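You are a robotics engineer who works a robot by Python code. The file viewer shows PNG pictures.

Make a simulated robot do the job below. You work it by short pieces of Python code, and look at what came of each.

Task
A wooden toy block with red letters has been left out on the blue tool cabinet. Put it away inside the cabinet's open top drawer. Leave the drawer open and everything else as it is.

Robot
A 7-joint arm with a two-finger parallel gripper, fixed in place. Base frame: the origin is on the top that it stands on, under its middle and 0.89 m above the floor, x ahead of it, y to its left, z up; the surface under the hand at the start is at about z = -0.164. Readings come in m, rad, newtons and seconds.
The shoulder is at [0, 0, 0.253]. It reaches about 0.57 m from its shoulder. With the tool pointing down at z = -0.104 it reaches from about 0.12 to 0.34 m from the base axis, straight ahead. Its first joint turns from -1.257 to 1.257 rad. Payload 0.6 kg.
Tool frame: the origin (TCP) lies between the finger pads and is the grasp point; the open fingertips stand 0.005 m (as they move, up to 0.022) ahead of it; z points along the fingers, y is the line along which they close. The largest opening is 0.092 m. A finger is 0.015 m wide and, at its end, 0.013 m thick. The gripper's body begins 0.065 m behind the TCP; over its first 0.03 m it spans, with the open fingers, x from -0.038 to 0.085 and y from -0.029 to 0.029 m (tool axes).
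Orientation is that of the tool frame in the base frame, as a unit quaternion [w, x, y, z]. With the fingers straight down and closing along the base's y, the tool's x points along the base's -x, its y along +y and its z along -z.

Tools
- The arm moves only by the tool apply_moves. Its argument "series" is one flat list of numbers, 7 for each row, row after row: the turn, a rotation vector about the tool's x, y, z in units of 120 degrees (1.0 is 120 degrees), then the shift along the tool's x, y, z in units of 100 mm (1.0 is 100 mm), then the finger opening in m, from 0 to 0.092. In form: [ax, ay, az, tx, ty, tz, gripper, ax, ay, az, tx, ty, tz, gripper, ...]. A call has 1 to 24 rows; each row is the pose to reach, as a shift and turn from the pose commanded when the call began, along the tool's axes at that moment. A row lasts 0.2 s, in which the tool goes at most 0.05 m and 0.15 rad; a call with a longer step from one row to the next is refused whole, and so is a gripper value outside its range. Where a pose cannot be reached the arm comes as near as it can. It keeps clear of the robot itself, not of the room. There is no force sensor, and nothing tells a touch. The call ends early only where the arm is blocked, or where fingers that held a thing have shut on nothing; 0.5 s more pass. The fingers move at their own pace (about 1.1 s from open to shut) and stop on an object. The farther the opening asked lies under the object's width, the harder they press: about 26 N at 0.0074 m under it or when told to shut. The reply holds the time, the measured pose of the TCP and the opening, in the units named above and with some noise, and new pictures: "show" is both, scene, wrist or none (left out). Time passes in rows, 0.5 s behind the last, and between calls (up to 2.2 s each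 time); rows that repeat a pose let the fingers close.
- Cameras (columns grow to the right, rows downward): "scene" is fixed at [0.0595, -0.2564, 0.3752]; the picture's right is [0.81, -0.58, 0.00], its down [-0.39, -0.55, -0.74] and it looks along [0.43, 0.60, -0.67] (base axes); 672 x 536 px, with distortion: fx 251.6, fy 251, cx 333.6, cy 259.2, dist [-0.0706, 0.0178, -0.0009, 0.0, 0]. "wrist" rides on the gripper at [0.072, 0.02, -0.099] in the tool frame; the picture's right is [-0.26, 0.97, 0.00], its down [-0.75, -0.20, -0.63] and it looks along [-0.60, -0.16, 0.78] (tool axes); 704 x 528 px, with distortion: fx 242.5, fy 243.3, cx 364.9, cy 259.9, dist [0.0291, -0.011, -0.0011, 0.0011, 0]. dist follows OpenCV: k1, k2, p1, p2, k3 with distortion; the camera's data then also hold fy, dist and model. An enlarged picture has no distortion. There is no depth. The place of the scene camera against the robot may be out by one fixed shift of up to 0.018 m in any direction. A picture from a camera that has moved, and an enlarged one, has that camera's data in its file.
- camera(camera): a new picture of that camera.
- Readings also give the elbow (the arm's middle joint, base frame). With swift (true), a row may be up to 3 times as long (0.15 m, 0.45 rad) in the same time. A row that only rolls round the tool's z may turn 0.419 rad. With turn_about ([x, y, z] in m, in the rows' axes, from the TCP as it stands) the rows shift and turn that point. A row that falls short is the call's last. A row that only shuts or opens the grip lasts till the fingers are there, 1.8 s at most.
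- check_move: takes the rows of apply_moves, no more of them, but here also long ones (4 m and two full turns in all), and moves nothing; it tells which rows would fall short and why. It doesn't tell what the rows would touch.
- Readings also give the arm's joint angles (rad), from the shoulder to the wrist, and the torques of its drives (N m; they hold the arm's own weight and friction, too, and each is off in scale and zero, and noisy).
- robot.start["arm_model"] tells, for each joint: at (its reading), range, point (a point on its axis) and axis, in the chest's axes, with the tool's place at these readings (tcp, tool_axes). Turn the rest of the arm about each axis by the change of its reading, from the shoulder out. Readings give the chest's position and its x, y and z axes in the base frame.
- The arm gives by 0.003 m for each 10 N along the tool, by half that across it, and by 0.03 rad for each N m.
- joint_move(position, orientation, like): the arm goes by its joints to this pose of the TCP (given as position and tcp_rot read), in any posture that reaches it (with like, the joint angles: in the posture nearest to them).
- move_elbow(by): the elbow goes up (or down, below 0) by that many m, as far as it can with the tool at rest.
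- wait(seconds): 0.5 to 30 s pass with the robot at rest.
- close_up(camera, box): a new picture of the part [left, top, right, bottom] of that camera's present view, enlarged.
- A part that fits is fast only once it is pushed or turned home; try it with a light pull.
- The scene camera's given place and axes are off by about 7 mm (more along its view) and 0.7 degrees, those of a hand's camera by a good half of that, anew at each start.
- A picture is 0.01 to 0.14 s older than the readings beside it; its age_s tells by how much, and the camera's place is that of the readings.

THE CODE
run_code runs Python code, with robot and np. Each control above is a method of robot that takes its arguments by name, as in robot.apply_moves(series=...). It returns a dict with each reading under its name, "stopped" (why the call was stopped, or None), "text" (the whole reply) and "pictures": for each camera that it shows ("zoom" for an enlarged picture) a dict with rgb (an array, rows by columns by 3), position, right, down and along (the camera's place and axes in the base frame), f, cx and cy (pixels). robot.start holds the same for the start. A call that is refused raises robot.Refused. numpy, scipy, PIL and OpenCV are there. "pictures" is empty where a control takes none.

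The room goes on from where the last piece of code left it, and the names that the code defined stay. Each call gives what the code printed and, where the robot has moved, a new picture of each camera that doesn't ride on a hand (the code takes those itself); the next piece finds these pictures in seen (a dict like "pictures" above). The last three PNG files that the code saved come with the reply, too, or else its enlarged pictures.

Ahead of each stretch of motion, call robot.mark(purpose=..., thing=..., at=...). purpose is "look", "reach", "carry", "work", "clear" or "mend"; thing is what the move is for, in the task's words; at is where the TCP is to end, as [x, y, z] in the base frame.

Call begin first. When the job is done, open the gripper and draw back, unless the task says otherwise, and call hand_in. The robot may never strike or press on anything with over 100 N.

Request:
begin()

```text
The code runs in /workdir/runs/start0.
t: 0.0
position: [0.2002, -0.143, 0.2794]
tcp_rot: [0.0, 0.0, 1.0, -0.001]
finger_gap: 0.092
joint angles: [0.628, 0.182, 0.002, 1.361, -0.052, 1.599, -0.574]
joint torques: [0.38, -2.34, 0.03, -2.38, 0.0, 0.01, 0.04]
elbow: [0.048, -0.0346, 0.4382]
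chest position: [-0.0005, 0.0003, 0.2538]
chest axes: [[1.0, 0.0, 0.0], [0.0, 1.0, 0.0], [0.0, 0.0, 1.0]]
at 0 s; pictures: scene
```

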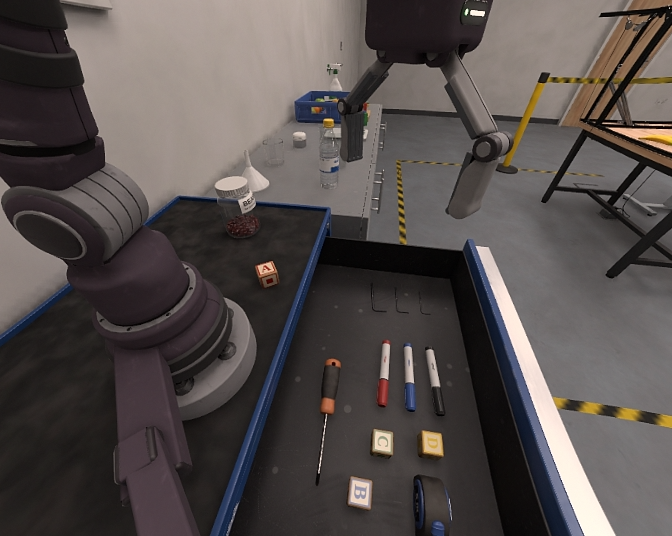

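```python
print({k:v for k,v in robot.start.items() if k not in('pictures',)})
from PIL import Image
sc=robot.start['pictures']['scene']
print({k:v for k,v in sc.items() if k!='rgb'})
r=robot.camera(camera='wrist')
w0=r['pictures']['wrist']
print({k:v for k,v in w0.items() if k!='rgb'})
Image.fromarray(w0['rgb']).save('w0.png')
z=robot.close_up(camera='scene',box=[220,230,332,320])
z0=z['pictures']['zoom']
print({k:v for k,v in z0.items() if k!='rgb'})
Image.fromarray(z0['rgb']).save('z0.png')
z=robot.close_up(camera='scene',box=[200,200,620,536])
z1=z['pictures']['zoom']
Image.fromarray(z1['rgb']).save('z1.png')
```

```text
{'stopped': None, 'text': 't: 0.0\nposition: [0.2002, -0.143, 0.2794]\ntcp_rot: [0.0, 0.0, 1.0, -0.001]\nfinger_gap: 0.092\njoint angles: [0.628, 0.182, 0.002, 1.361, -0.052, 1.599, -0.574]\njoint torques: [0.38, -2.34, 0.03, -2.38, 0.0, 0.01, 0.04]\nelbow: [0.048, -0.0346, 0.4382]\nchest position: [-0.0005, 0.0003, 0.2538]\nchest axes: [[1.0, 0.0, 0.0], [0.0, 1.0, 0.0], [0.0, 0.0, 1.0]]', 't': 0.0, 'position': [0.2002, -0.143, 0.2794], 'tcp_rot': [0.0, 0.0, 1.0, -0.001], 'finger_gap': 0.092, 'joint angles': [0.628, 0.182, 0.002, 1.361, -0.052, 1.599, -0.574], 'joint torques': [0.38, -2.34, 0.03, -2.38, 0.0, 0.01, 0.04], 'elbow': [0.048, -0.0346, 0.4382], 'chest position': [-0.0005, 0.0003, 0.2538], 'chest axes': [[1.0, 0.0, 0.0], [0.0, 1.0, 0.0], [0.0, 0.0, 1.0]], 'arm_model': {'at': [0.62814, 0.18117, 0.00122, 1.36083, -0.05219, 1.5982, -0.57491], 'range': [[-1.20428, 1.20428], [-1.46608, 2.05949], [-2.56563, 2.56563], [0.03491, 2.56563], [-1.46608, 1.46608], [-2.00713, 2.00713], [-3.00197, 3.00197]], 'point': [[0.0, 0.0, -0.103], [0.0, 0.0, 0.0], [0.0083, -0.006, 0.0561], [0.0457, -0.0332, 0.1828], [0.1609, -0.1166, 0.2095], [0.2004, -0.1422, 0.2109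], [0.2004, -0.1423, 0.1529]], 'axis': [[0.0, 0.0, -1.0], [0.5877, 0.8091, 0.0], [0.1458, -0.1059, 0.9836], [0.5867, 0.8098, 0.0002], [0.0235, -0.0167, -0.9996], [0.5436, 0.8393, -0.0013], [0.0005, -0.0019, -1.0]], 'slides': [False, False, False, False, False, False, False], 'tcp': [0.2005, -0.1425, 0.0269], 'tool_axes': [[-1.0, -0.0001, -0.0005], [-0.0001, 1.0, -0.0019], [0.0005, -0.0019, -1.0]]}}
{'position': array([ 0.0595, -0.2564,  0.3752]), 'right': array([ 0.8146, -0.58  ,  0.    ]), 'down': array([-0.391 , -0.5491, -0.7387]), 'along': array([ 0.4285,  0.6017, -0.674 ]), 'f': 251.6, 'cx': 333.6, 'cy': 259.2, 'fy': 251.0, 'dist': array([-0.0706,  0.0178, -0.0009,  0.    ,  0.    ]), 'model': 'radial', 'age_s': 0.03}
{'position': array([ 0.1285, -0.1225,  0.3787]), 'right': array([ 0.2621,  0.965 , -0.0012]), 'down': array([ 0.7541, -0.2041,  0.6243]), 'along': array([ 0.6022, -0.1645, -0.7812]), 'f': 242.5, 'cx': 364.9, 'cy': 259.9, 'fy': 243.3, 'dist': array([ 0.0291, -0.011 , -0.0011,  0.0011,  0.    ]), 'model': 'radial', 'age_s': 0.024}
{'position': array([ 0.0595, -0.2564,  0.3752]), 'right': array([ 0.8146, -0.58  ,  0.    ]), 'down': array([-0.391 , -0.5491, -0.7387]), 'along': array([ 0.4285,  0.6017, -0.674 ]), 'f': 1473.5, 'cx': 679.6, 'cy': 173.7, 'age_s': 0.03}
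at 0 s; pictures: w0.png, z0.png, z1.png
```

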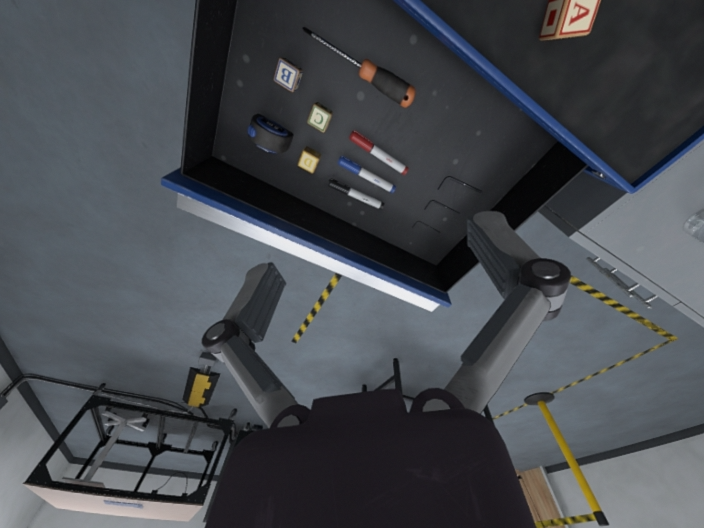

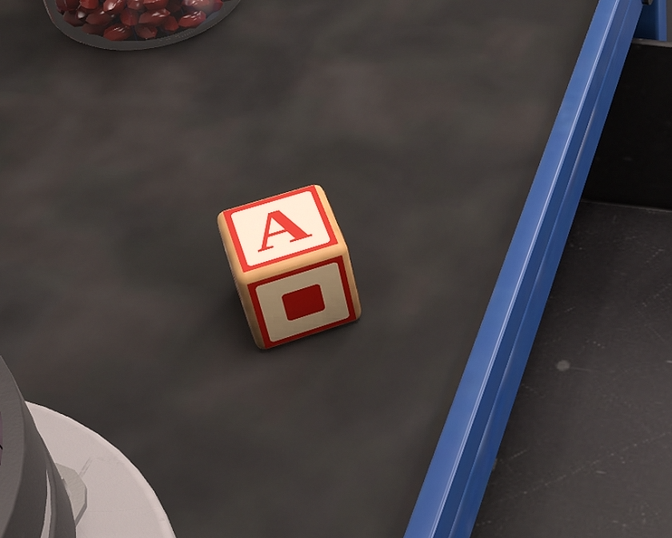

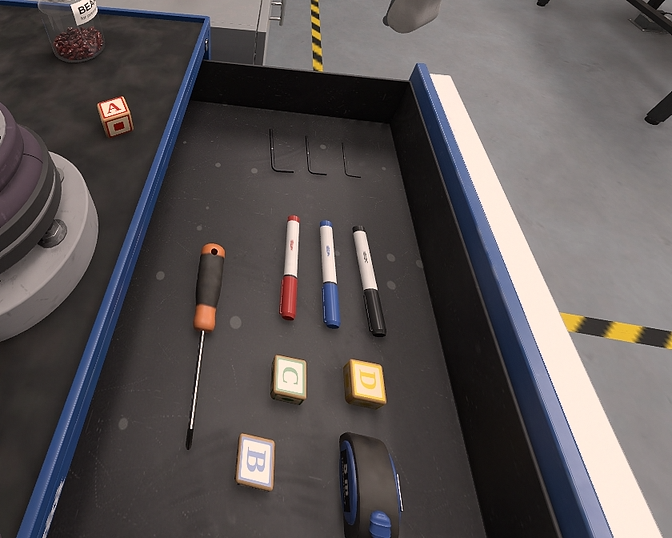

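```python
import cv2
from scipy.spatial.transform import Rotation as R
np.set_printoptions(precision=4,suppress=True)
def Kof(c): return np.array([[c['f'],0,c['cx']],[0,c.get('fy',c['f']),c['cy']],[0,0,1.]])
def ray(c,u,v):
    d=c.get('dist',None)
    p=cv2.undistortPoints(np.array([[[u,v]]],float),Kof(c),None if d is None else np.array(d,float))[0,0]
    r=p[0]*c['right']+p[1]*c['down']+c['along']
    return r/np.linalg.norm(r)
def onz(c,u,v,z):
    r=ray(c,u,v); return c['position']+r*(z-c['position'][2])/r[2]
def proj(c,P):
    P=np.atleast_2d(P)-c['position']
    Q=np.stack([P@c['right'],P@c['down'],P@c['along']],1)
    d=c.get('dist',None)
    return cv2.projectPoints(Q,np.zeros(3),np.zeros(3),Kof(c),None if d is None else np.array(d,float))[0][:,0]
def tri(*obs):
    A=np.zeros((3,3));b=np.zeros(3)
    for c,u,v in obs:
        r=ray(c,u,v);M=np.eye(3)-np.outer(r,r);A+=M;b+=M@c['position']
    p=np.linalg.solve(A,b)
    return p,[np.linalg.norm(np.cross(p-c['position'],ray(c,u,v))) for c,u,v in obs]
for h in (0.025,0.03,0.035):
    pts=np.array([onz(z0,u,v,h) for u,v in [(218,212),(321,183),(347,249),(240,281)]])
    print(h,pts,pts.mean(0),np.linalg.norm(pts-np.roll(pts,1,0),axis=1))
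print('bottom',onz(z0,260,351,0),onz(z0,361,319,0))
z=robot.close_up(camera='wrist',box=[510,0,630,90]); wz0=z['pictures']['zoom']; Image.fromarray(wz0['rgb']).save('wz0.png')
z=robot.close_up(camera='wrist',box=[150,0,650,375]); wz1=z['pictures']['zoom']; Image.fromarray(wz1['rgb']).save('wz1.png')
Image.fromarray(sc['rgb']).resize((1344,1072),Image.LANCZOS).save('sc.png')
```

```text
0.025 [[0.1419 0.1322 0.025 ]
 [0.177  0.1251 0.025 ]
 [0.17   0.0903 0.025 ]
 [0.135  0.0971 0.025 ]] [0.156  0.1112 0.025 ] [0.0357 0.0358 0.0356 0.0357]
0.03 [[0.1407 0.1266 0.03  ]
 [0.1754 0.1197 0.03  ]
 [0.1685 0.0853 0.03  ]
 [0.134  0.0921 0.03  ]] [0.1546 0.1059 0.03  ] [0.0352 0.0353 0.0351 0.0351]
0.035 [[0.1396 0.1211 0.035 ]
 [0.1737 0.1142 0.035 ]
 [0.1669 0.0804 0.035 ]
 [0.1329 0.0871 0.035 ]] [0.1533 0.1007 0.035 ] [0.0347 0.0348 0.0346 0.0346]
bottom [0.133  0.0883 0.    ] [0.1669 0.0817 0.    ]
at 0 s; pictures: wz0.png, wz1.png, sc.png
```

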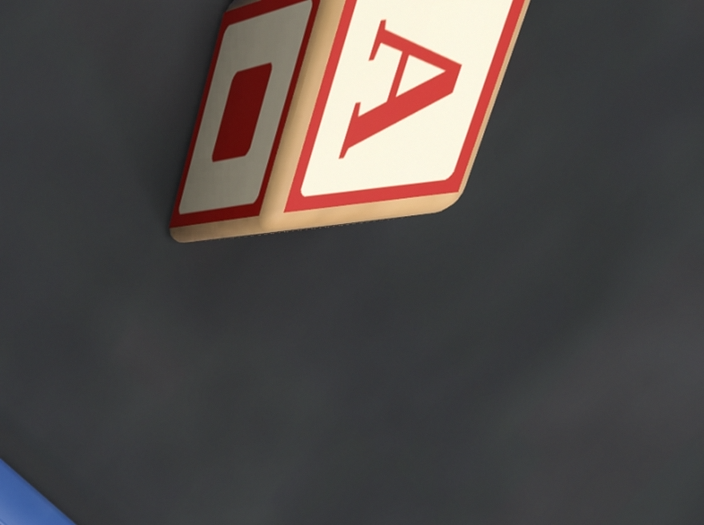

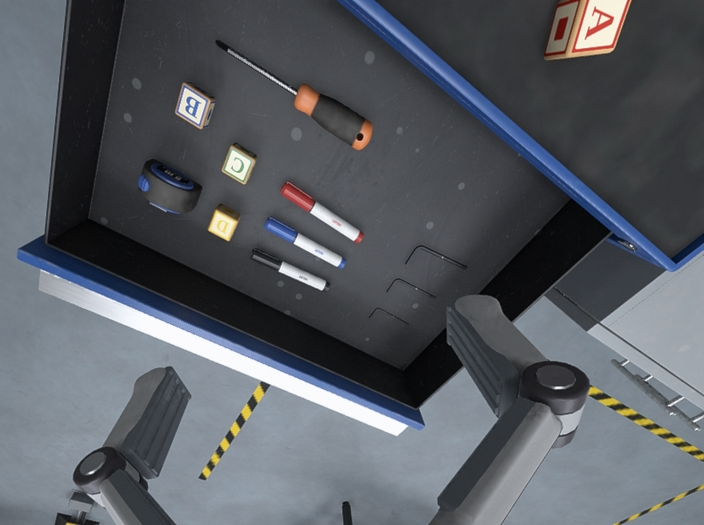

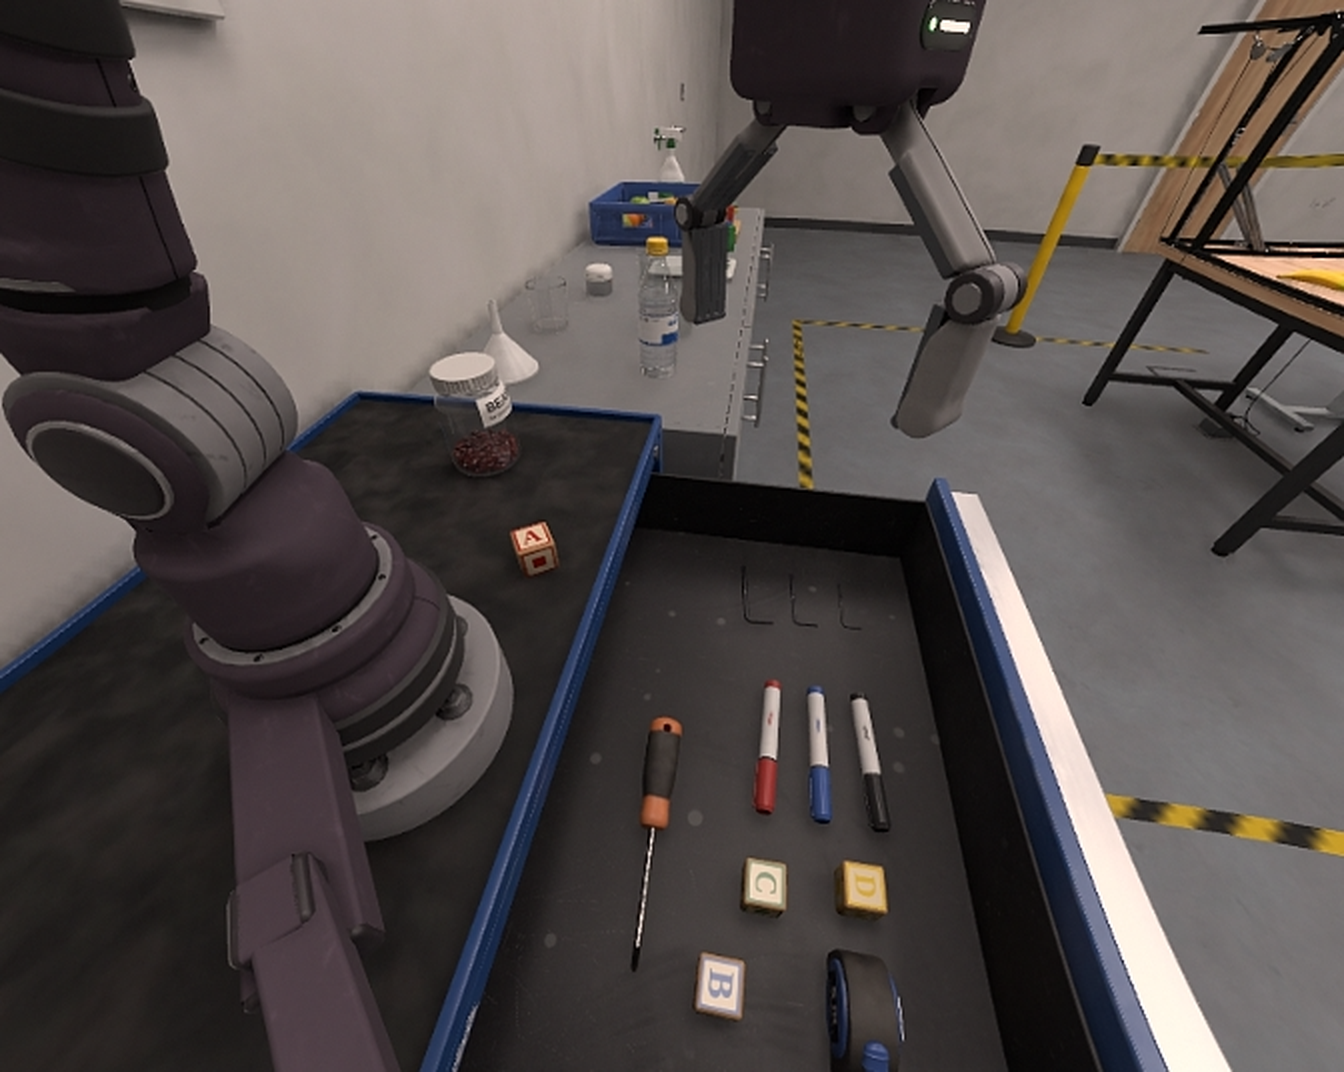

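```python
print('A red frame corners wrist',[onz(wz0,u,v,0.034) for u,v in [(285,211),(459,191)]])
print('A red frame corners scene',[onz(z0,u,v,0.034) for u,v in [(337,244),(314,185),(222,211),(243,272)]])
print(tri((wz0,285,211),(z0,337,244)),tri((wz0,459,191),(z0,314,185)))
pairs={'screw tip':((217,42),(189,448)),'screw hole':((360,137),(214,251)),'B':((191,104),(256,461)),'C':((237,163),(289,376)),'D':((222,224),(367,380)),
'red end':((361,239),(293,217)),'red cap':((283,187),(287,318)),'black end':((329,287),(358,228)),'hex1 corner':((418,245),(273,171)),'hex1 end':((466,268),(270,129)),'hex3 corner':((376,307),(346,176)),
'floor far corner':((404,369),(391,123)),'cab corner':((672,268),(208,17)),'front far top':((424,417),(419,63))}
for k,(a,b) in pairs.items():
    p,e=tri((wz1,*a),(z1,*b)); print(k,p,np.round(e,4),'| w',onz(wz1,*a,-0.164),'s',onz(z1,*b,-0.164))
print('rim scene',[onz(z1,u,v,0.012) for u,v in [(208,17),(137,217),(25,520)]])
print('rim wrist',[onz(wz1,u,v,0.012) for u,v in [(350,0),(520,145),(672,268)]])
print('jar',onz(sc,243,228,0.0))
print('base',[onz(sc,u/2,v/2,0.0) for u,v in [(510,700),(470,790),(380,838)]])
```

```text
A red frame corners wrist [array([0.161 , 0.0759, 0.034 ]), array([0.1663, 0.1054, 0.034 ])]
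A red frame corners scene [array([0.1656, 0.0853, 0.034 ]), array([0.1716, 0.1158, 0.034 ]), array([0.1411, 0.1219, 0.034 ]), array([0.1355, 0.0912, 0.034 ])]
(array([0.1589, 0.0634, 0.0558]), [np.float64(0.00011127112354635011), np.float64(0.0001112711235463463)]) (array([0.1637, 0.0894, 0.0582]), [np.float64(3.553468739313464e-05), np.float64(3.5534687393117025e-05)])
screw tip [ 0.0608 -0.2089 -0.1728] [0.0004 0.0004] | w [ 0.0623 -0.2077 -0.164 ] s [ 0.0604 -0.2095 -0.164 ]
screw hole [ 0.1931 -0.0673 -0.1267] [0.0006 0.0006] | w [ 0.1972 -0.0629 -0.164 ] s [ 0.2036 -0.0536 -0.164 ]
B [ 0.1084 -0.2573 -0.1404] [0.0009 0.0009] | w [ 0.1067 -0.263  -0.164 ] s [ 0.1115 -0.2578 -0.164 ]
C [ 0.1811 -0.2266 -0.1363] [0.0014 0.0014] | w [ 0.1826 -0.2315 -0.164 ] s [ 0.189  -0.2257 -0.164 ]
D [ 0.2497 -0.2789 -0.1415] [0.0024 0.0024] | w [ 0.2527 -0.2843 -0.164 ] s [ 0.2603 -0.2811 -0.164 ]
red end [ 0.3279 -0.0849 -0.1512] [0.0019 0.0019] | w [ 0.3308 -0.0831 -0.164 ] s [ 0.3363 -0.0814 -0.164 ]
red cap [ 0.2287 -0.1795 -0.1639] [0.0008 0.0008] | w [ 0.228  -0.1791 -0.164 ] s [ 0.2295 -0.1799 -0.164 ]
black end [ 0.4022 -0.151  -0.1659] [0.0035 0.0035] | w [ 0.3978 -0.1491 -0.164 ] s [ 0.4047 -0.1527 -0.164 ]
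hex1 corner [ 0.3635 -0.     -0.1574] [0.0026 0.0026] | w [ 0.3639  0.0026 -0.164 ] s [ 0.3698  0.0022 -0.164 ]
hex1 end [ 0.4172  0.0697 -0.1472] [0.0027 0.0027] | w [ 0.4236  0.0769 -0.164 ] s [ 0.4316  0.0793 -0.164 ]
hex3 corner [ 0.4603 -0.0781 -0.1624] [0.0034 0.0034] | w [ 0.4578 -0.0765 -0.164 ] s [ 0.4654 -0.0787 -0.164 ]
floor far corner [ 0.6301 -0.0433 -0.1679] [0.0086 0.0086] | w [ 0.6166 -0.0404 -0.164 ] s [ 0.6367 -0.0473 -0.164 ]
cab corner [0.3646 0.1959 0.0499] [0.0036 0.0036] | w [ 0.5126  0.4052 -0.164 ] s [ 0.5709  0.4913 -0.164 ]
front far top [ 0.6124 -0.0456 -0.0125] [0.014 0.014] | w [ 0.7744 -0.008  -0.164 ] s [ 0.8575  0.0326 -0.164 ]
rim scene [array([0.404 , 0.2472, 0.012 ]), array([ 0.1113, -0.0426,  0.012 ]), array([-0.0436, -0.1921,  0.012 ])]
rim wrist [array([ 0.0885, -0.0756,  0.012 ]), array([0.2189, 0.0566, 0.012 ]), array([0.388 , 0.2341, 0.012 ])]
jar [0.1765 0.3125 0.    ]
base [array([ 0.0698, -0.0248,  0.    ]), array([ 0.0183, -0.0736,  0.    ]), array([-0.0435, -0.0695, -0.    ])]
at 0 s; pictures: none, as the robot has not moved
```

```python
def Rdown(yaw): return R.from_euler('z',yaw,degrees=True)*R.from_quat([0,1,0,0])
cmd={'p':np.array([0.2002,-0.143,0.2794]),'R':Rdown(0),'g':0.092,'yaw':0.0}
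def rows_of(poses,base=None):
    base=base or cmd
    out=[]
    for p,yaw,g in poses:
        rv=(base['R'].inv()*Rdown(yaw)).as_rotvec()/np.radians(120)
        t=base['R'].inv().apply(np.array(p)-base['p'])/0.1
        out+= [*map(float,rv),*map(float,t),float(g)]
    return out
def go(poses,show='both'):
    r=robot.apply_moves(series=rows_of(poses),show=show)
    p,yaw,g=poses[-1]; cmd.update(p=np.array(p,float),R=Rdown(yaw),g=g,yaw=yaw)
    print(r['text'],r['stopped']); return r
def bez(C,n,ease=lambda t:t*t*(3-2*t)):
    from math import comb
    C=np.array(C,float);k=len(C)-1
    t=np.linspace(0,1,600)[:,None]
    P=sum(comb(k,i)*t**i*(1-t)**(k-i)*C[i] for i in range(k+1))
    s=np.r_[0,np.cumsum(np.linalg.norm(np.diff(P,axis=0),axis=1))]
    f=ease(np.arange(1,n+1)/n)
    return np.stack([np.interp(f*s[-1],s,P[:,i]) for i in range(3)],1),f
hover=np.array([0.150,0.096,0.095])
P,f=bez([cmd['p'],[0.2,-0.03,0.25],hover+[0,0,0.10],hover],12)
app=[(p,-11*min(1,s/0.85),0.092-0.022*min(1,s/0.85)) for p,s in zip(P,f)]
print(P,np.linalg.norm(np.diff(P,axis=0),axis=1).max())
print(robot.check_move(series=rows_of(app))['text'])
plan=[(hover,-11,0.07),([0.15,0.096,0.028],-11,0.07),([0.16,0.09,0.09],-11,0.07),([0.276,-0.021,0.07],45,0.07),([0.276,-0.021,-0.138],45,0.07)]
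print(robot.check_move(series=rows_of(plan))['text'])
```

```text
[[ 0.2001 -0.1368  0.2778]
 [ 0.1995 -0.1196  0.273 ]
 [ 0.1973 -0.0939  0.2651]
 [ 0.193  -0.0623  0.2539]
 [ 0.1864 -0.0276  0.2392]
 [ 0.178   0.0076  0.2207]
 [ 0.1689  0.0401  0.1982]
 [ 0.1605  0.0668  0.1721]
 [ 0.1542  0.0848  0.1443]
 [ 0.151   0.0935  0.1191]
 [ 0.1501  0.0958  0.1014]
 [ 0.15    0.096   0.095 ]] 0.040594400906131464
every row is in reach
every row is in reach
at 0 s; pictures: scene
```

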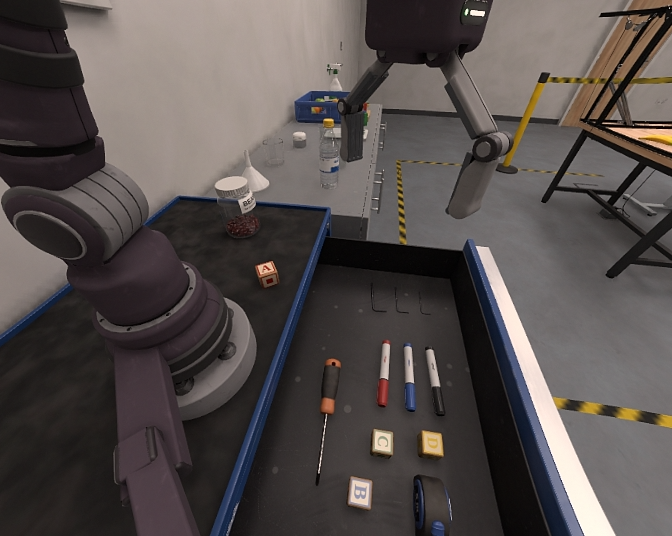

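```python
robot.mark(purpose='reach',thing='wooden toy block with red letters',at=[0.150,0.096,0.028])
r1=go(app)
w1=r1['pictures']['wrist']; s1=r1['pictures']['scene']
Image.fromarray(w1['rgb']).resize((1408,1056),Image.LANCZOS).save('w1.png')
c=proj(w1,[0.15,0.096,0.02])[0]; print(c)
wz2=robot.close_up(camera='wrist',box=[int(c[0]-80),int(c[1]-60),int(c[0]+80),int(c[1]+60)])['pictures']['zoom']
Image.fromarray(wz2['rgb']).save('wz2.png')
```

```text
t: 2.9
position: [0.1516, 0.0959, 0.0947]
tcp_rot: [0.0, 0.094, 0.996, -0.001]
finger_gap: 0.0703
joint angles: [-0.197, 0.255, 0.428, 2.395, 0.122, 0.513, 0.74]
joint torques: [0.77, -1.98, -0.04, -1.19, -0.1, -0.09, 0.01]
elbow: [0.0654, 0.0203, 0.4325]
joints allow a turn about the tool's z of: [2.269, -3.665]
chest position: [-0.0005, 0.0003, 0.2538]
chest axes: [[1.0, 0.0, 0.0], [0.0, 1.0, 0.0], [0.0, 0.0, 1.0]] None
[365.1174 192.1076]
at 3 s; pictures: scene, w1.png, wz2.png
```

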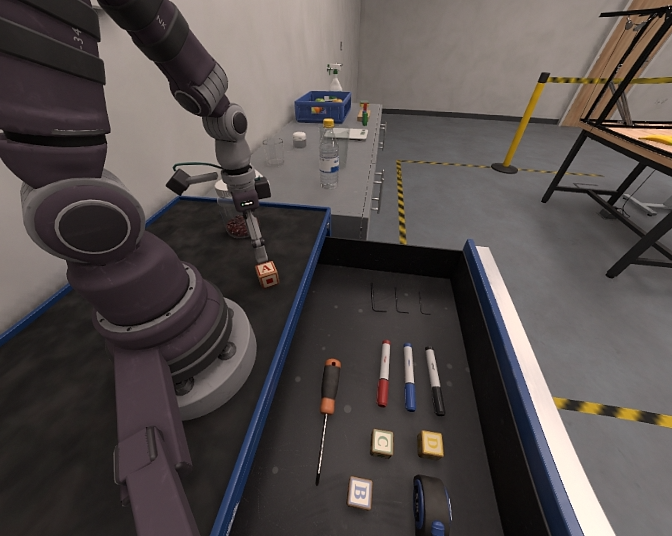

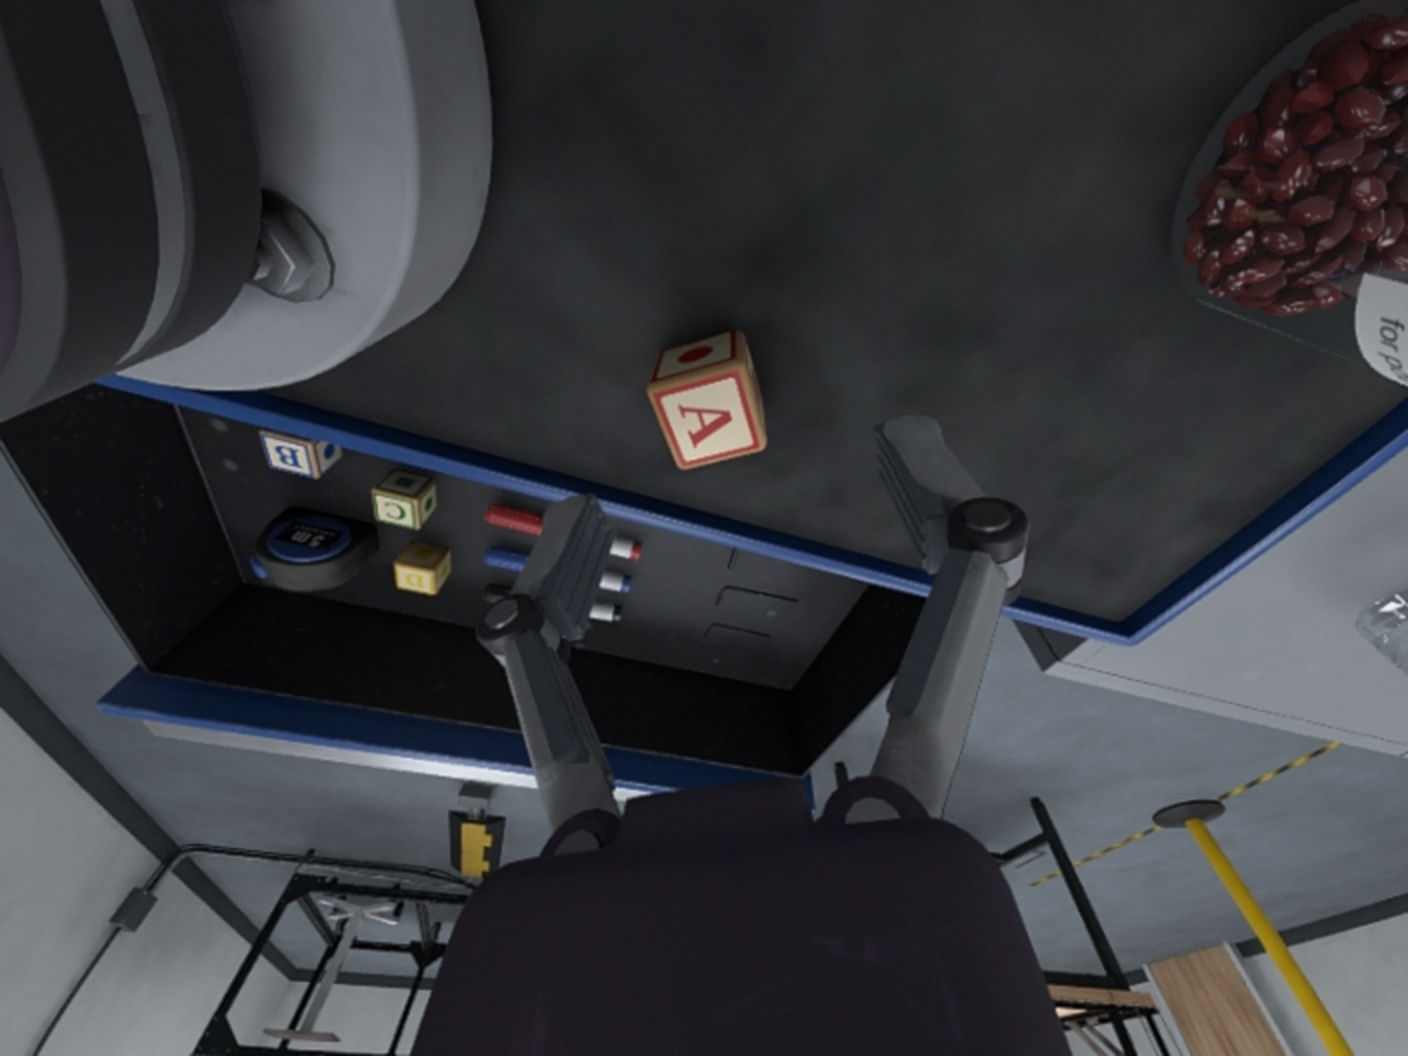

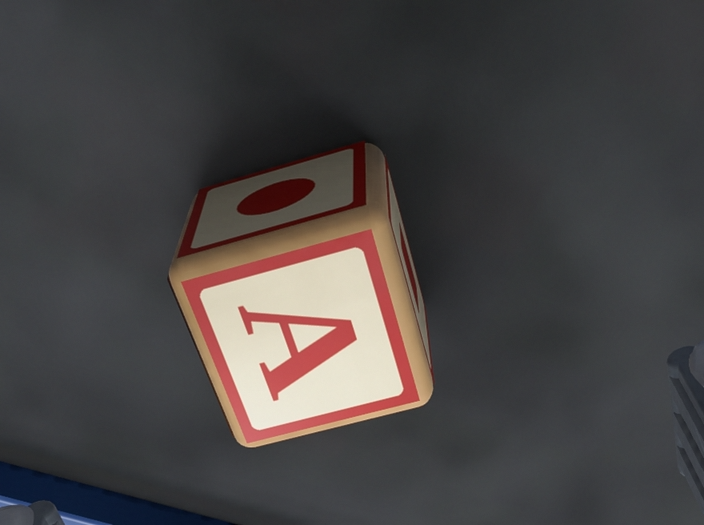

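```python
print(tri((wz0,285,211),(wz2,247,443)),tri((wz0,459,191),(wz2,420,400)))
for a,b in [((337,244),(247,443)),((314,185),(420,400)),((222,211),(371,229)),((243,272),(181,282))]:
    print('scene+wrist',tri((z0,*a),(wz2,*b)))
for h in (0.032,0.035,0.038):
    pts=np.array([onz(wz2,u,v,h) for u,v in [(181,282),(371,229),(420,400),(247,443)]])
    d=pts-np.roll(pts,1,0)
    print(h,pts.mean(0),np.linalg.norm(d,axis=1),np.degrees(np.arctan2(d[:,1],d[:,0])))
for k,(a,b) in {'B':((191,104),(287,455)),'C':((237,163),(394,510)),'D':((222,224),(415,580)),'hex2 corner':((397,279),(722,588)),'hex2 end':((435,296),(797,600)),'hex3 corner':((376,307),(709,625)),'hex3 end':((408,323),(770,637)),'floor far corner':((404,369),(792,689)),'floor near corner':((89,218),(245,584)),'cab corner':((672,268),(1135,641)),'spot':((399,301),(771,613)),'spot2':((378,343),(714,660))}.items():
    print(k,tri((wz1,*a),(w1,b[0]/2-.25,b[1]/2-.25)))
print('rim',[ (lambda p:((p[0]+p[1])/2**.5,(p[0]-p[1])/2**.5))(onz(w1,u/2,v/2,0.012)) for u,v in [(200,411),(500,487),(800,568),(1130,644)]])
Rt=R.from_quat(np.roll(r1['tcp_rot'],-1)); pt=np.array(r1['position'])
for zz in (0.005,0.01,0.015,0.02):
    print(zz,2*proj(w1,[pt+Rt.apply([0.0075,s*0.035,zz]) for s in(-1,1)]).ravel())
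print(proj(s1,[pt+Rt.apply([0.0,s*0.04,0.014]) for s in(-1,1)]))
Image.fromarray(robot.close_up(camera='scene',box=[150,140,350,300])['pictures']['zoom']['rgb']).save('z2.png')
```

```text
(array([0.1608, 0.0709, 0.0434]), [np.float64(0.0007665362161124805), np.float64(0.0007665362161124854)]) (array([0.1659, 0.0997, 0.0434]), [np.float64(0.0006993600005754506), np.float64(0.0006993600005754927)])
scene+wrist (array([0.1609, 0.0723, 0.0465]), [np.float64(0.0007811095260185903), np.float64(0.000781109526018633)])
scene+wrist (array([0.166 , 0.1008, 0.047 ]), [np.float64(0.001306537176770874), np.float64(0.0013065371767708627)])
scene+wrist (array([0.1369, 0.1057, 0.0483]), [np.float64(0.000769354898227194), np.float64(0.0007693548982272276)])
scene+wrist (array([0.1321, 0.0775, 0.0473]), [np.float64(0.000441281582254492), np.float64(0.0004412815822544962)])
0.032 [0.1547 0.0849 0.032 ] [0.0314 0.0314 0.0314 0.0315] [170.1063  80.2229  -9.7268 -99.7179]
0.035 [0.1534 0.0858 0.035 ] [0.0308 0.0308 0.0308 0.0309] [170.1063  80.2229  -9.7268 -99.7179]
0.038 [0.1521 0.0866 0.038 ] [0.0302 0.0302 0.0302 0.0303] [170.1063  80.2229  -9.7268 -99.7179]
B (array([ 0.1097, -0.2516, -0.1208]), [np.float64(0.001302997857263082), np.float64(0.0013029978572631114)])
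C (array([ 0.1797, -0.2224, -0.1203]), [np.float64(0.0014757888733093378), np.float64(0.001475788873309326)])
D (array([ 0.2443, -0.2707, -0.1198]), [np.float64(0.0017813099251157579), np.float64(0.0017813099251156976)])
hex2 corner (array([ 0.4051, -0.0378, -0.1493]), [np.float64(0.000579491490900216), np.float64(0.000579491490900308)])
hex2 end (array([ 0.4563,  0.0231, -0.1522]), [np.float64(0.0006560882179463923), np.float64(0.0006560882179464865)])
hex3 corner (array([ 0.4502, -0.0773, -0.1503]), [np.float64(0.0007442420967323238), np.float64(0.0007442420967323526)])
hex3 end (array([ 0.4986, -0.0257, -0.151 ]), [np.float64(0.0008890121953935182), np.float64(0.0008890121953935315)])
floor far corner (array([ 0.607 , -0.0417, -0.1525]), [np.float64(0.0006483068985027365), np.float64(0.0006483068985027174)])
floor near corner (array([ 0.1914, -0.4654, -0.1498]), [np.float64(0.0012258176153040902), np.float64(0.0012258176153041615)])
cab corner (array([0.3868, 0.2329, 0.0156]), [np.float64(0.0017521068301860436), np.float64(0.0017521068301860707)])
spot (array([ 0.4775, -0.0247, -0.1784]), [np.float64(0.013173084279031631), np.float64(0.01317308427903158)])
spot2 (array([ 0.505 , -0.0902, -0.1355]), [np.float64(0.009869499160785696), np.float64(0.009869499160785685)])
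rim [(np.float64(-0.02185108940309948), np.float64(0.12296889555770184)), (np.float64(0.09283711799224623), np.float64(0.12150924616167438)), (np.float64(0.24151055099763483), np.float64(0.12309204360130042)), (np.float64(0.44758736500396873), np.float64(0.11565315457501862))]
0.005 [596.379  504.2667 864.2563 443.4834]
0.01 [600.36   493.2377 859.9696 433.3314]
0.015 [604.1097 482.8395 855.9543 423.8108]
0.02 [607.6479 473.0186 852.1852 414.8641]
[[266.9641 266.5917]
 [257.0844 240.1771]]
at 3 s; pictures: z2.png
```

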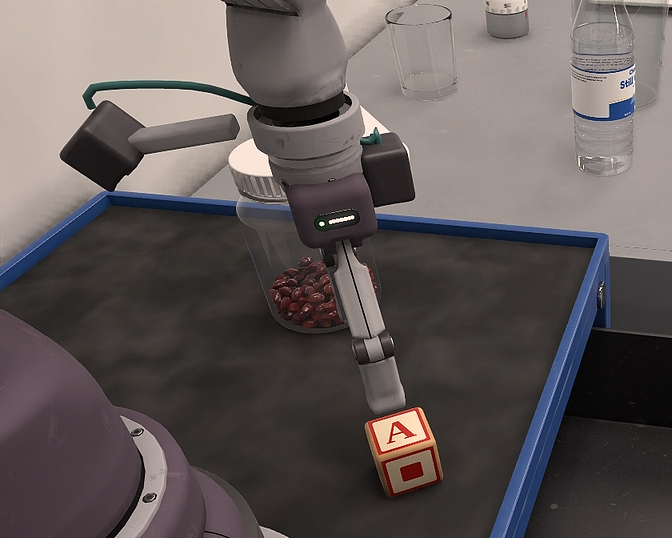

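```python
wz3=robot.close_up(camera='wrist',box=[220,180,540,420])['pictures']['zoom']; Image.fromarray(wz3['rgb']).resize((1408,1050),Image.LANCZOS).save('wz3.png'); print(wz3['rgb'].shape)
wz4=robot.close_up(camera='wrist',box=[110,190,270,310])['pictures']['zoom']; Image.fromarray(wz4['rgb']).save('wz4.png')
z3=robot.close_up(camera='scene',box=[70,250,290,426])['pictures']['zoom']; Image.fromarray(z3['rgb']).save('z3.png')
z2=robot.close_up(camera='scene',box=[150,140,350,300])['pictures']['zoom']
```

```text
(525, 704, 3)
at 3 s; pictures: wz3.png, wz4.png, z3.png
```

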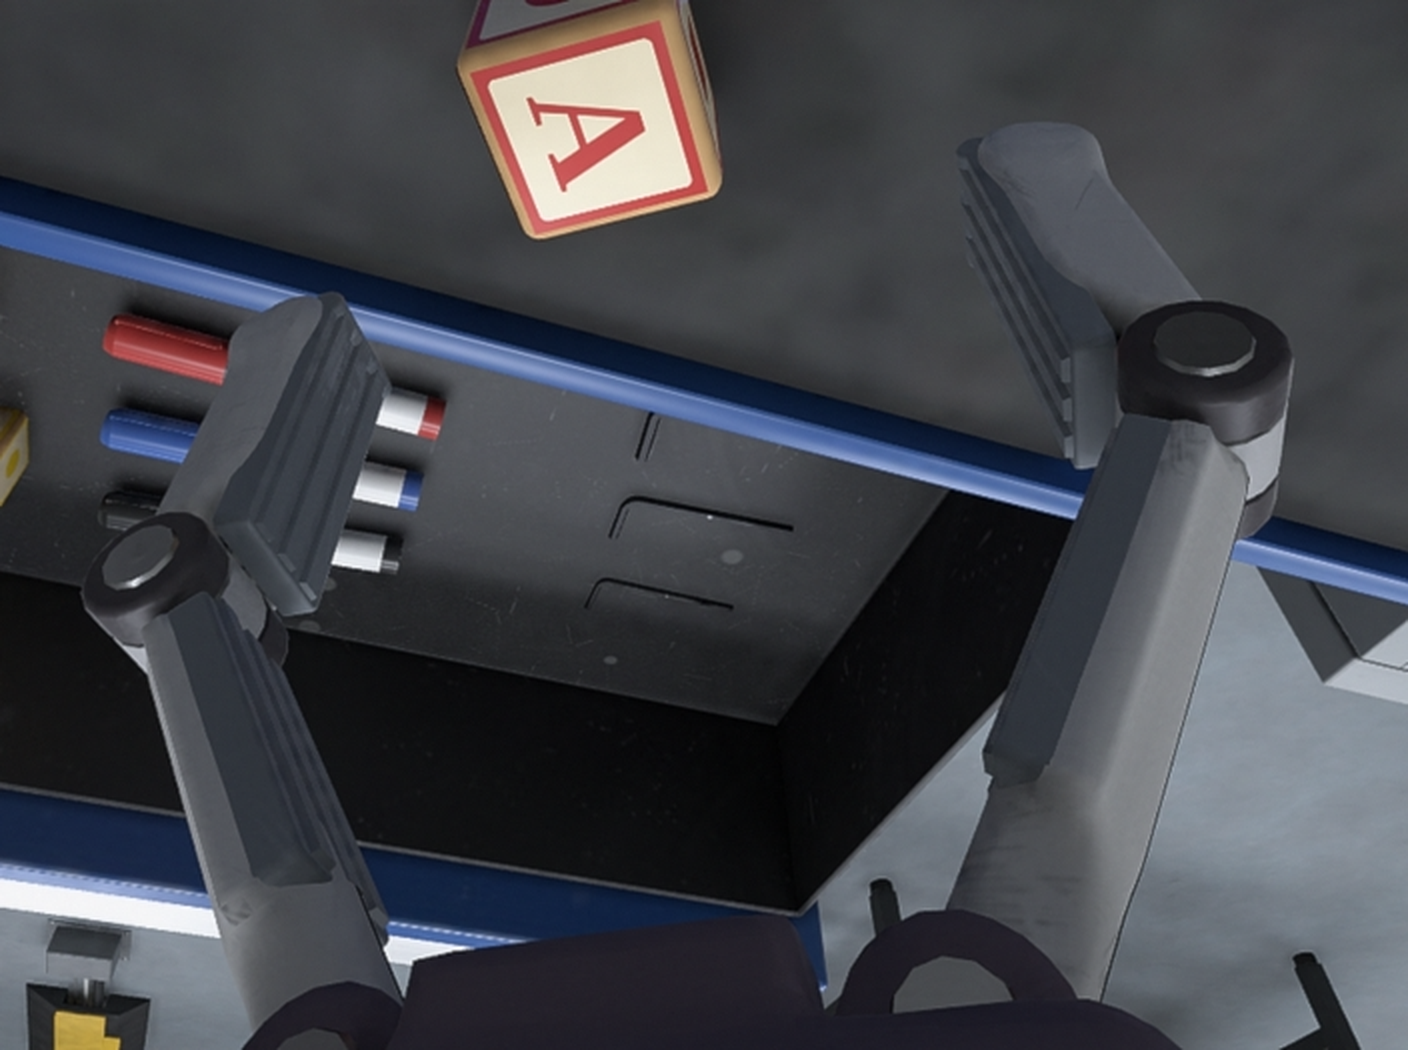

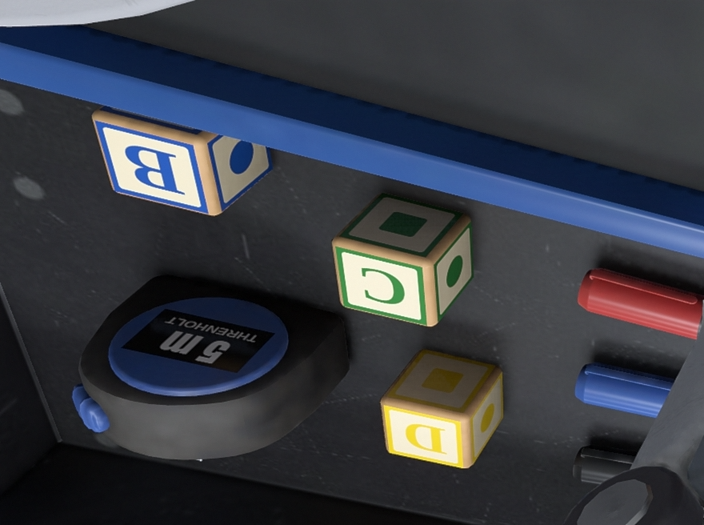

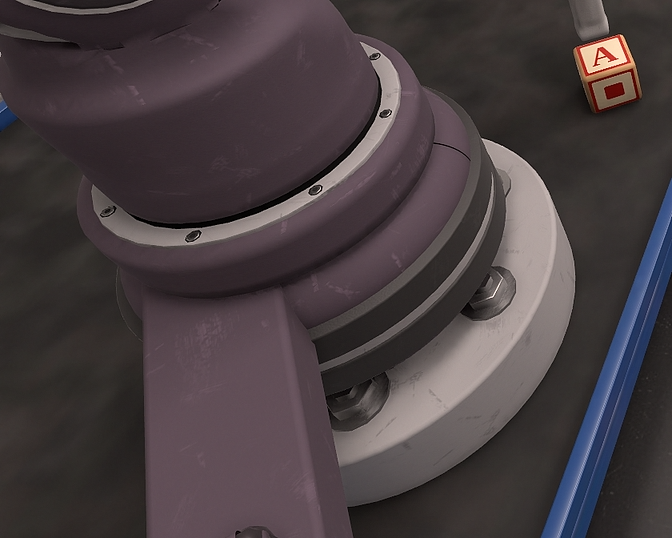

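```python
from scipy.optimize import least_squares
h2=lambda u,v:(u/2-.25,v/2-.25)
T=[(np.array(robot.start['position']),R.from_quat(np.roll(robot.start['tcp_rot'],-1))),(pt,Rt)]
cams={'sc':(sc,None),'z0':(z0,None),'z1':(z1,None),'z2':(z2,None),'z3':(z3,None),'w0':(w0,0),'wz0':(wz0,0),'wz1':(wz1,0),'w1':(w1,1),'wz2':(wz2,1),'wz3':(wz3,1),'wz4':(wz4,1)}
def adj(c,dt,dR):
    o=dict(c);o['position']=c['position']+dt
    for k in('right','down','along'):o[k]=dR.apply(c[k])
    return o
def cor(name,x):
    c,i=cams[name]
    if i is None: return adj(c,x[0:3],R.from_rotvec(x[3:6]))
    n=x[12+6*i:18+6*i] if i<2 else np.zeros(6)
    return adj(c,T[i][1].apply(x[6:9])+n[:3],R.from_rotvec(T[i][1].apply(x[9:12])+n[3:]))
feat={'B':[('wz1',191,104),('z1',256,461),('wz4',152,168)],'C':[('wz1',237,163),('z1',289,376),('wz4',381,287)],'D':[('wz1',222,224),('z1',367,380),('wz4',424,436)],
'h2c':[('wz1',397,279),('z1',308,173),('wz3',*h2(629,499))],'h2e':[('wz1',435,296),('z1',306,136),('wz3',*h2(793,528))],
'h3c':[('wz1',376,307),('z1',346,176),('wz3',*h2(602,579))],'h3e':[('wz1',408,323),('z1',342,143),('wz3',*h2(733,607))],
'ffc':[('wz1',404,369),('z1',391,123),('wz3',*h2(777,724))],'fnc':[('wz1',89,218),('w1',*h2(245,584))],
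'tip':[('wz1',217,42),('z1',189,448)],'hole':[('wz1',360,137),('z1',214,251)],'sp1':[('wz1',296,134),('z1',236,322)],'sp2':[('wz1',369,58),('z1',160,275)],'sp3':[('wz1',461,186),('z1',254,170)],'h1c':[('wz1',418,245),('z1',273,171)],'h1e':[('wz1',466,268),('z1',270,129)]}
blk=[('wz2',181,282,'-a,-a,b'),('wz2',371,229,'-a,a,b'),('wz2',420,400,'a,a,b'),('wz2',247,443,'a,-a,b'),('wz2',177,258,'-b,-a,a'),('wz2',366,205,'-b,a,a'),('wz2',365,142,'-b,a,-a'),('wz2',200,190,'-b,-a,-a'),
('z0',243,272,'-a,-a,b'),('z0',222,211,'-a,a,b'),('z0',314,185,'a,a,b'),('z0',337,244,'a,-a,b'),('z0',247,284,'-a,-b,a'),('z0',342,255,'a,-b,a'),('z0',356,319,'a,-b,-a'),('z0',265,348,'-a,-b,-a'),
('wz0',285,211,'a,-a,b'),('wz0',459,191,'a,a,b'),('wz0',259,216,'a,-b,a'),('wz0',171,228,'a,-b,-a'),('wz0',224,12,'-a,-b,-a')]
def ang(c,u,v,P):
    r=ray(c,u,v);d=P-c['position'];d/=np.linalg.norm(d);return (d-r)/0.002
def res(x,usez,ret=False):
    C={k:cor(k,x) for k in cams}
    o=[x[0:3]/0.009,x[3:6]/0.009,x[6:9]/0.003,x[9:12]/0.005]
    for i in(0,1):o+=[x[12+6*i:15+6*i]/0.001,x[15+6*i:18+6*i]/0.003]
    F={}
    for k,ob in feat.items():
        P,_=tri(*[(C[n],u,v) for n,u,v in ob]);F[k]=P
        o+=[ang(C[n],u,v,P)/1.5 for n,u,v in ob]
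    cen=x[24:27];Rb=R.from_euler('z',x[27]);a,b=x[28:30]
    for n,u,v,s in blk:o.append(ang(C[n],u,v,cen+Rb.apply(eval(s,{'a':a,'b':b})))*2)
    xx=x.copy();xx[12:24]=0
    for n,i,uv,k in[('wz3',1,[h2(140,556),h2(1205,341)],[x[30],x[31],x[32]]),('wz1',0,[(91,465),(555,376)],[x[30],x[31]+0.0109,x[33]]),('wz3',1,[h2(337,297),h2(958,152)],[0.0065,0.0355,x[34]])]:
        for s,(u,v) in zip((-1,1),uv):o.append(ang(cor(n,xx),u,v,T[i][0]+T[i][1].apply([k[0],s*k[1],k[2]]))/(5 if k[0]==0.0065 else 1.5))
    zb=cen[2]-b
    for n,u,v in [('z3',563,343),('z3',530,398),('z3',480,446),('z3',420,483),('z3',360,505)]+[('w1',*h2(*q)) for q in[(478,10),(490,90),(491,160),(478,230),(450,288)]]:
        o.append([(np.linalg.norm(onz(C[n],u,v,zb)[:2]-x[38:40])-x[35])/0.001])
    o.append(x[38:40]/0.03)
    for u,v in[(108,211),(193,236),(316,190),(386,114),(375,56)]:o.append([(np.linalg.norm(onz(C['z3'],u,v,x[36])[:2])-x[37])/0.001])
    if usez:o.append([zb/0.001])
    if ret:return F
    return np.concatenate(o)
x0=np.r_[np.zeros(24),0.15,0.088,0.02,-0.17,0.0145,0.017,0.01,0.047,-0.025,-0.035,0.013,0.09,0.13,0.055,0,0]
sol={}
for usez in(0,1):
    s=least_squares(res,x0,args=(usez,),x_scale=0.01,loss='soft_l1');x=s.x;sol[usez]=x
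    sd=np.sqrt(np.diag(np.linalg.inv(s.jac.T@s.jac)))
    print('cost',s.cost,'\nscene',x[:6],'\nwrist',x[6:12],'\nnoise',x[12:24],'\nblock',x[24:30],sd[24:30],'\nrest',x[30:])
    print({k:np.round(v,4).tolist() for k,v in res(x,usez,True).items()})
```

```text
cost 60.66056036718665 
scene [ 0.0076  0.0005 -0.0115  0.0057  0.0039  0.0046] 
wrist [-0.0039 -0.0008 -0.0008 -0.0001  0.0018  0.0084] 
noise [-0.0005 -0.0002  0.     -0.0017 -0.0008  0.0013  0.0003  0.0001  0.0001
  0.0006  0.0024 -0.001 ] 
block [ 0.153   0.086   0.026  -0.1806  0.0146  0.0172] [0.0014 0.0013 0.0036 0.0057 0.0001 0.0002] 
rest [ 0.0062  0.0477 -0.0317 -0.0437  0.0045  0.0845  0.1615  0.0466  0.
  0.0008]
{'B': [0.1112, -0.2539, -0.1208], 'C': [0.1813, -0.2249, -0.1201], 'D': [0.2453, -0.2743, -0.1207], 'h2c': [0.4089, -0.0404, -0.153], 'h2e': [0.462, 0.0196, -0.154], 'h3c': [0.4561, -0.0804, -0.1559], 'h3e': [0.5039, -0.0295, -0.1542], 'ffc': [0.6147, -0.0487, -0.1551], 'fnc': [0.1905, -0.47, -0.1516], 'tip': [0.0657, -0.2078, -0.1544], 'hole': [0.195, -0.0694, -0.1231], 'sp1': [0.1738, -0.1456, -0.1547], 'sp2': [0.1251, -0.0431, -0.1524], 'sp3': [0.306, 0.0281, -0.1292], 'h1c': [0.3636, -0.0025, -0.1557], 'h1e': [0.4188, 0.0679, -0.1491]}
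cost 62.89097932568252 
scene [ 0.0079 -0.0006 -0.0179  0.0047  0.0043  0.0041] 
wrist [-0.0042 -0.0008  0.0059  0.0003  0.002   0.0088] 
noise [-0.0004 -0.0004  0.     -0.0028 -0.0011  0.0011  0.0003  0.0004 -0.0004
  0.0011  0.0027 -0.0008] 
block [ 0.1537  0.086   0.0178 -0.1809  0.0147  0.0174] [0.0015 0.0014 0.0011 0.0057 0.0001 0.0002] 
rest [ 0.006   0.0477 -0.025  -0.037   0.0108  0.0848  0.1538  0.0469 -0.0001
  0.0004]
{'B': [0.1115, -0.2555, -0.1296], 'C': [0.1819, -0.2265, -0.129], 'D': [0.2462, -0.2761, -0.1296], 'h2c': [0.4109, -0.0412, -0.1623], 'h2e': [0.4643, 0.0192, -0.1635], 'h3c': [0.4583, -0.0813, -0.1653], 'h3e': [0.5064, -0.0302, -0.1636], 'ffc': [0.6178, -0.0496, -0.1646], 'fnc': [0.1912, -0.4731, -0.1608], 'tip': [0.0658, -0.2092, -0.1638], 'hole': [0.1958, -0.0701, -0.1322], 'sp1': [0.1745, -0.1467, -0.164], 'sp2': [0.1256, -0.0437, -0.1617], 'sp3': [0.3077, 0.0281, -0.1391], 'h1c': [0.3651, -0.0031, -0.1648], 'h1e': [0.4206, 0.0675, -0.1581]}
at 3 s; pictures: none, as the robot has not moved
```

```python
X=sol[1]
G=np.array([0.1525,0.086,0.028])
robot.mark(purpose='reach',thing='wooden toy block with red letters',at=G.tolist())
P,f=bez([cmd['p'],[G[0],G[1],0.07],[G[0],G[1],0.06],G],5)
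seq=[(p,-11+0.6*s,0.07-0.012*s) for p,s in zip(P,f)]+[(G,-10.4,0.058),(G,-10.4,0.026)]
r2=go(seq)
w2=r2['pictures']['wrist'];Image.fromarray(w2['rgb']).resize((1408,1056),Image.LANCZOS).save('w2.png')
Image.fromarray(robot.close_up(camera='scene',box=[200,210,350,330])['pictures']['zoom']['rgb']).save('z4.png')
```

```text
t: 6.0
position: [0.1528, 0.0843, 0.0275]
tcp_rot: [-0.001, 0.091, 0.996, -0.001]
finger_gap: 0.0339
joint angles: [-0.229, 0.634, 0.354, 2.395, 0.209, 0.143, 0.668]
joint torques: [0.35, -2.26, 0.27, -0.63, -0.03, 0.0, 0.03]
elbow: [0.1269, 0.0358, 0.3938]
joints allow a turn about the tool's z of: [2.269, -3.665]
chest position: [-0.0005, 0.0003, 0.2538]
chest axes: [[1.0, 0.0, 0.0], [0.0, 1.0, 0.0], [0.0, 0.0, 1.0]] None
at 6 s; pictures: scene, w2.png, z4.png
```

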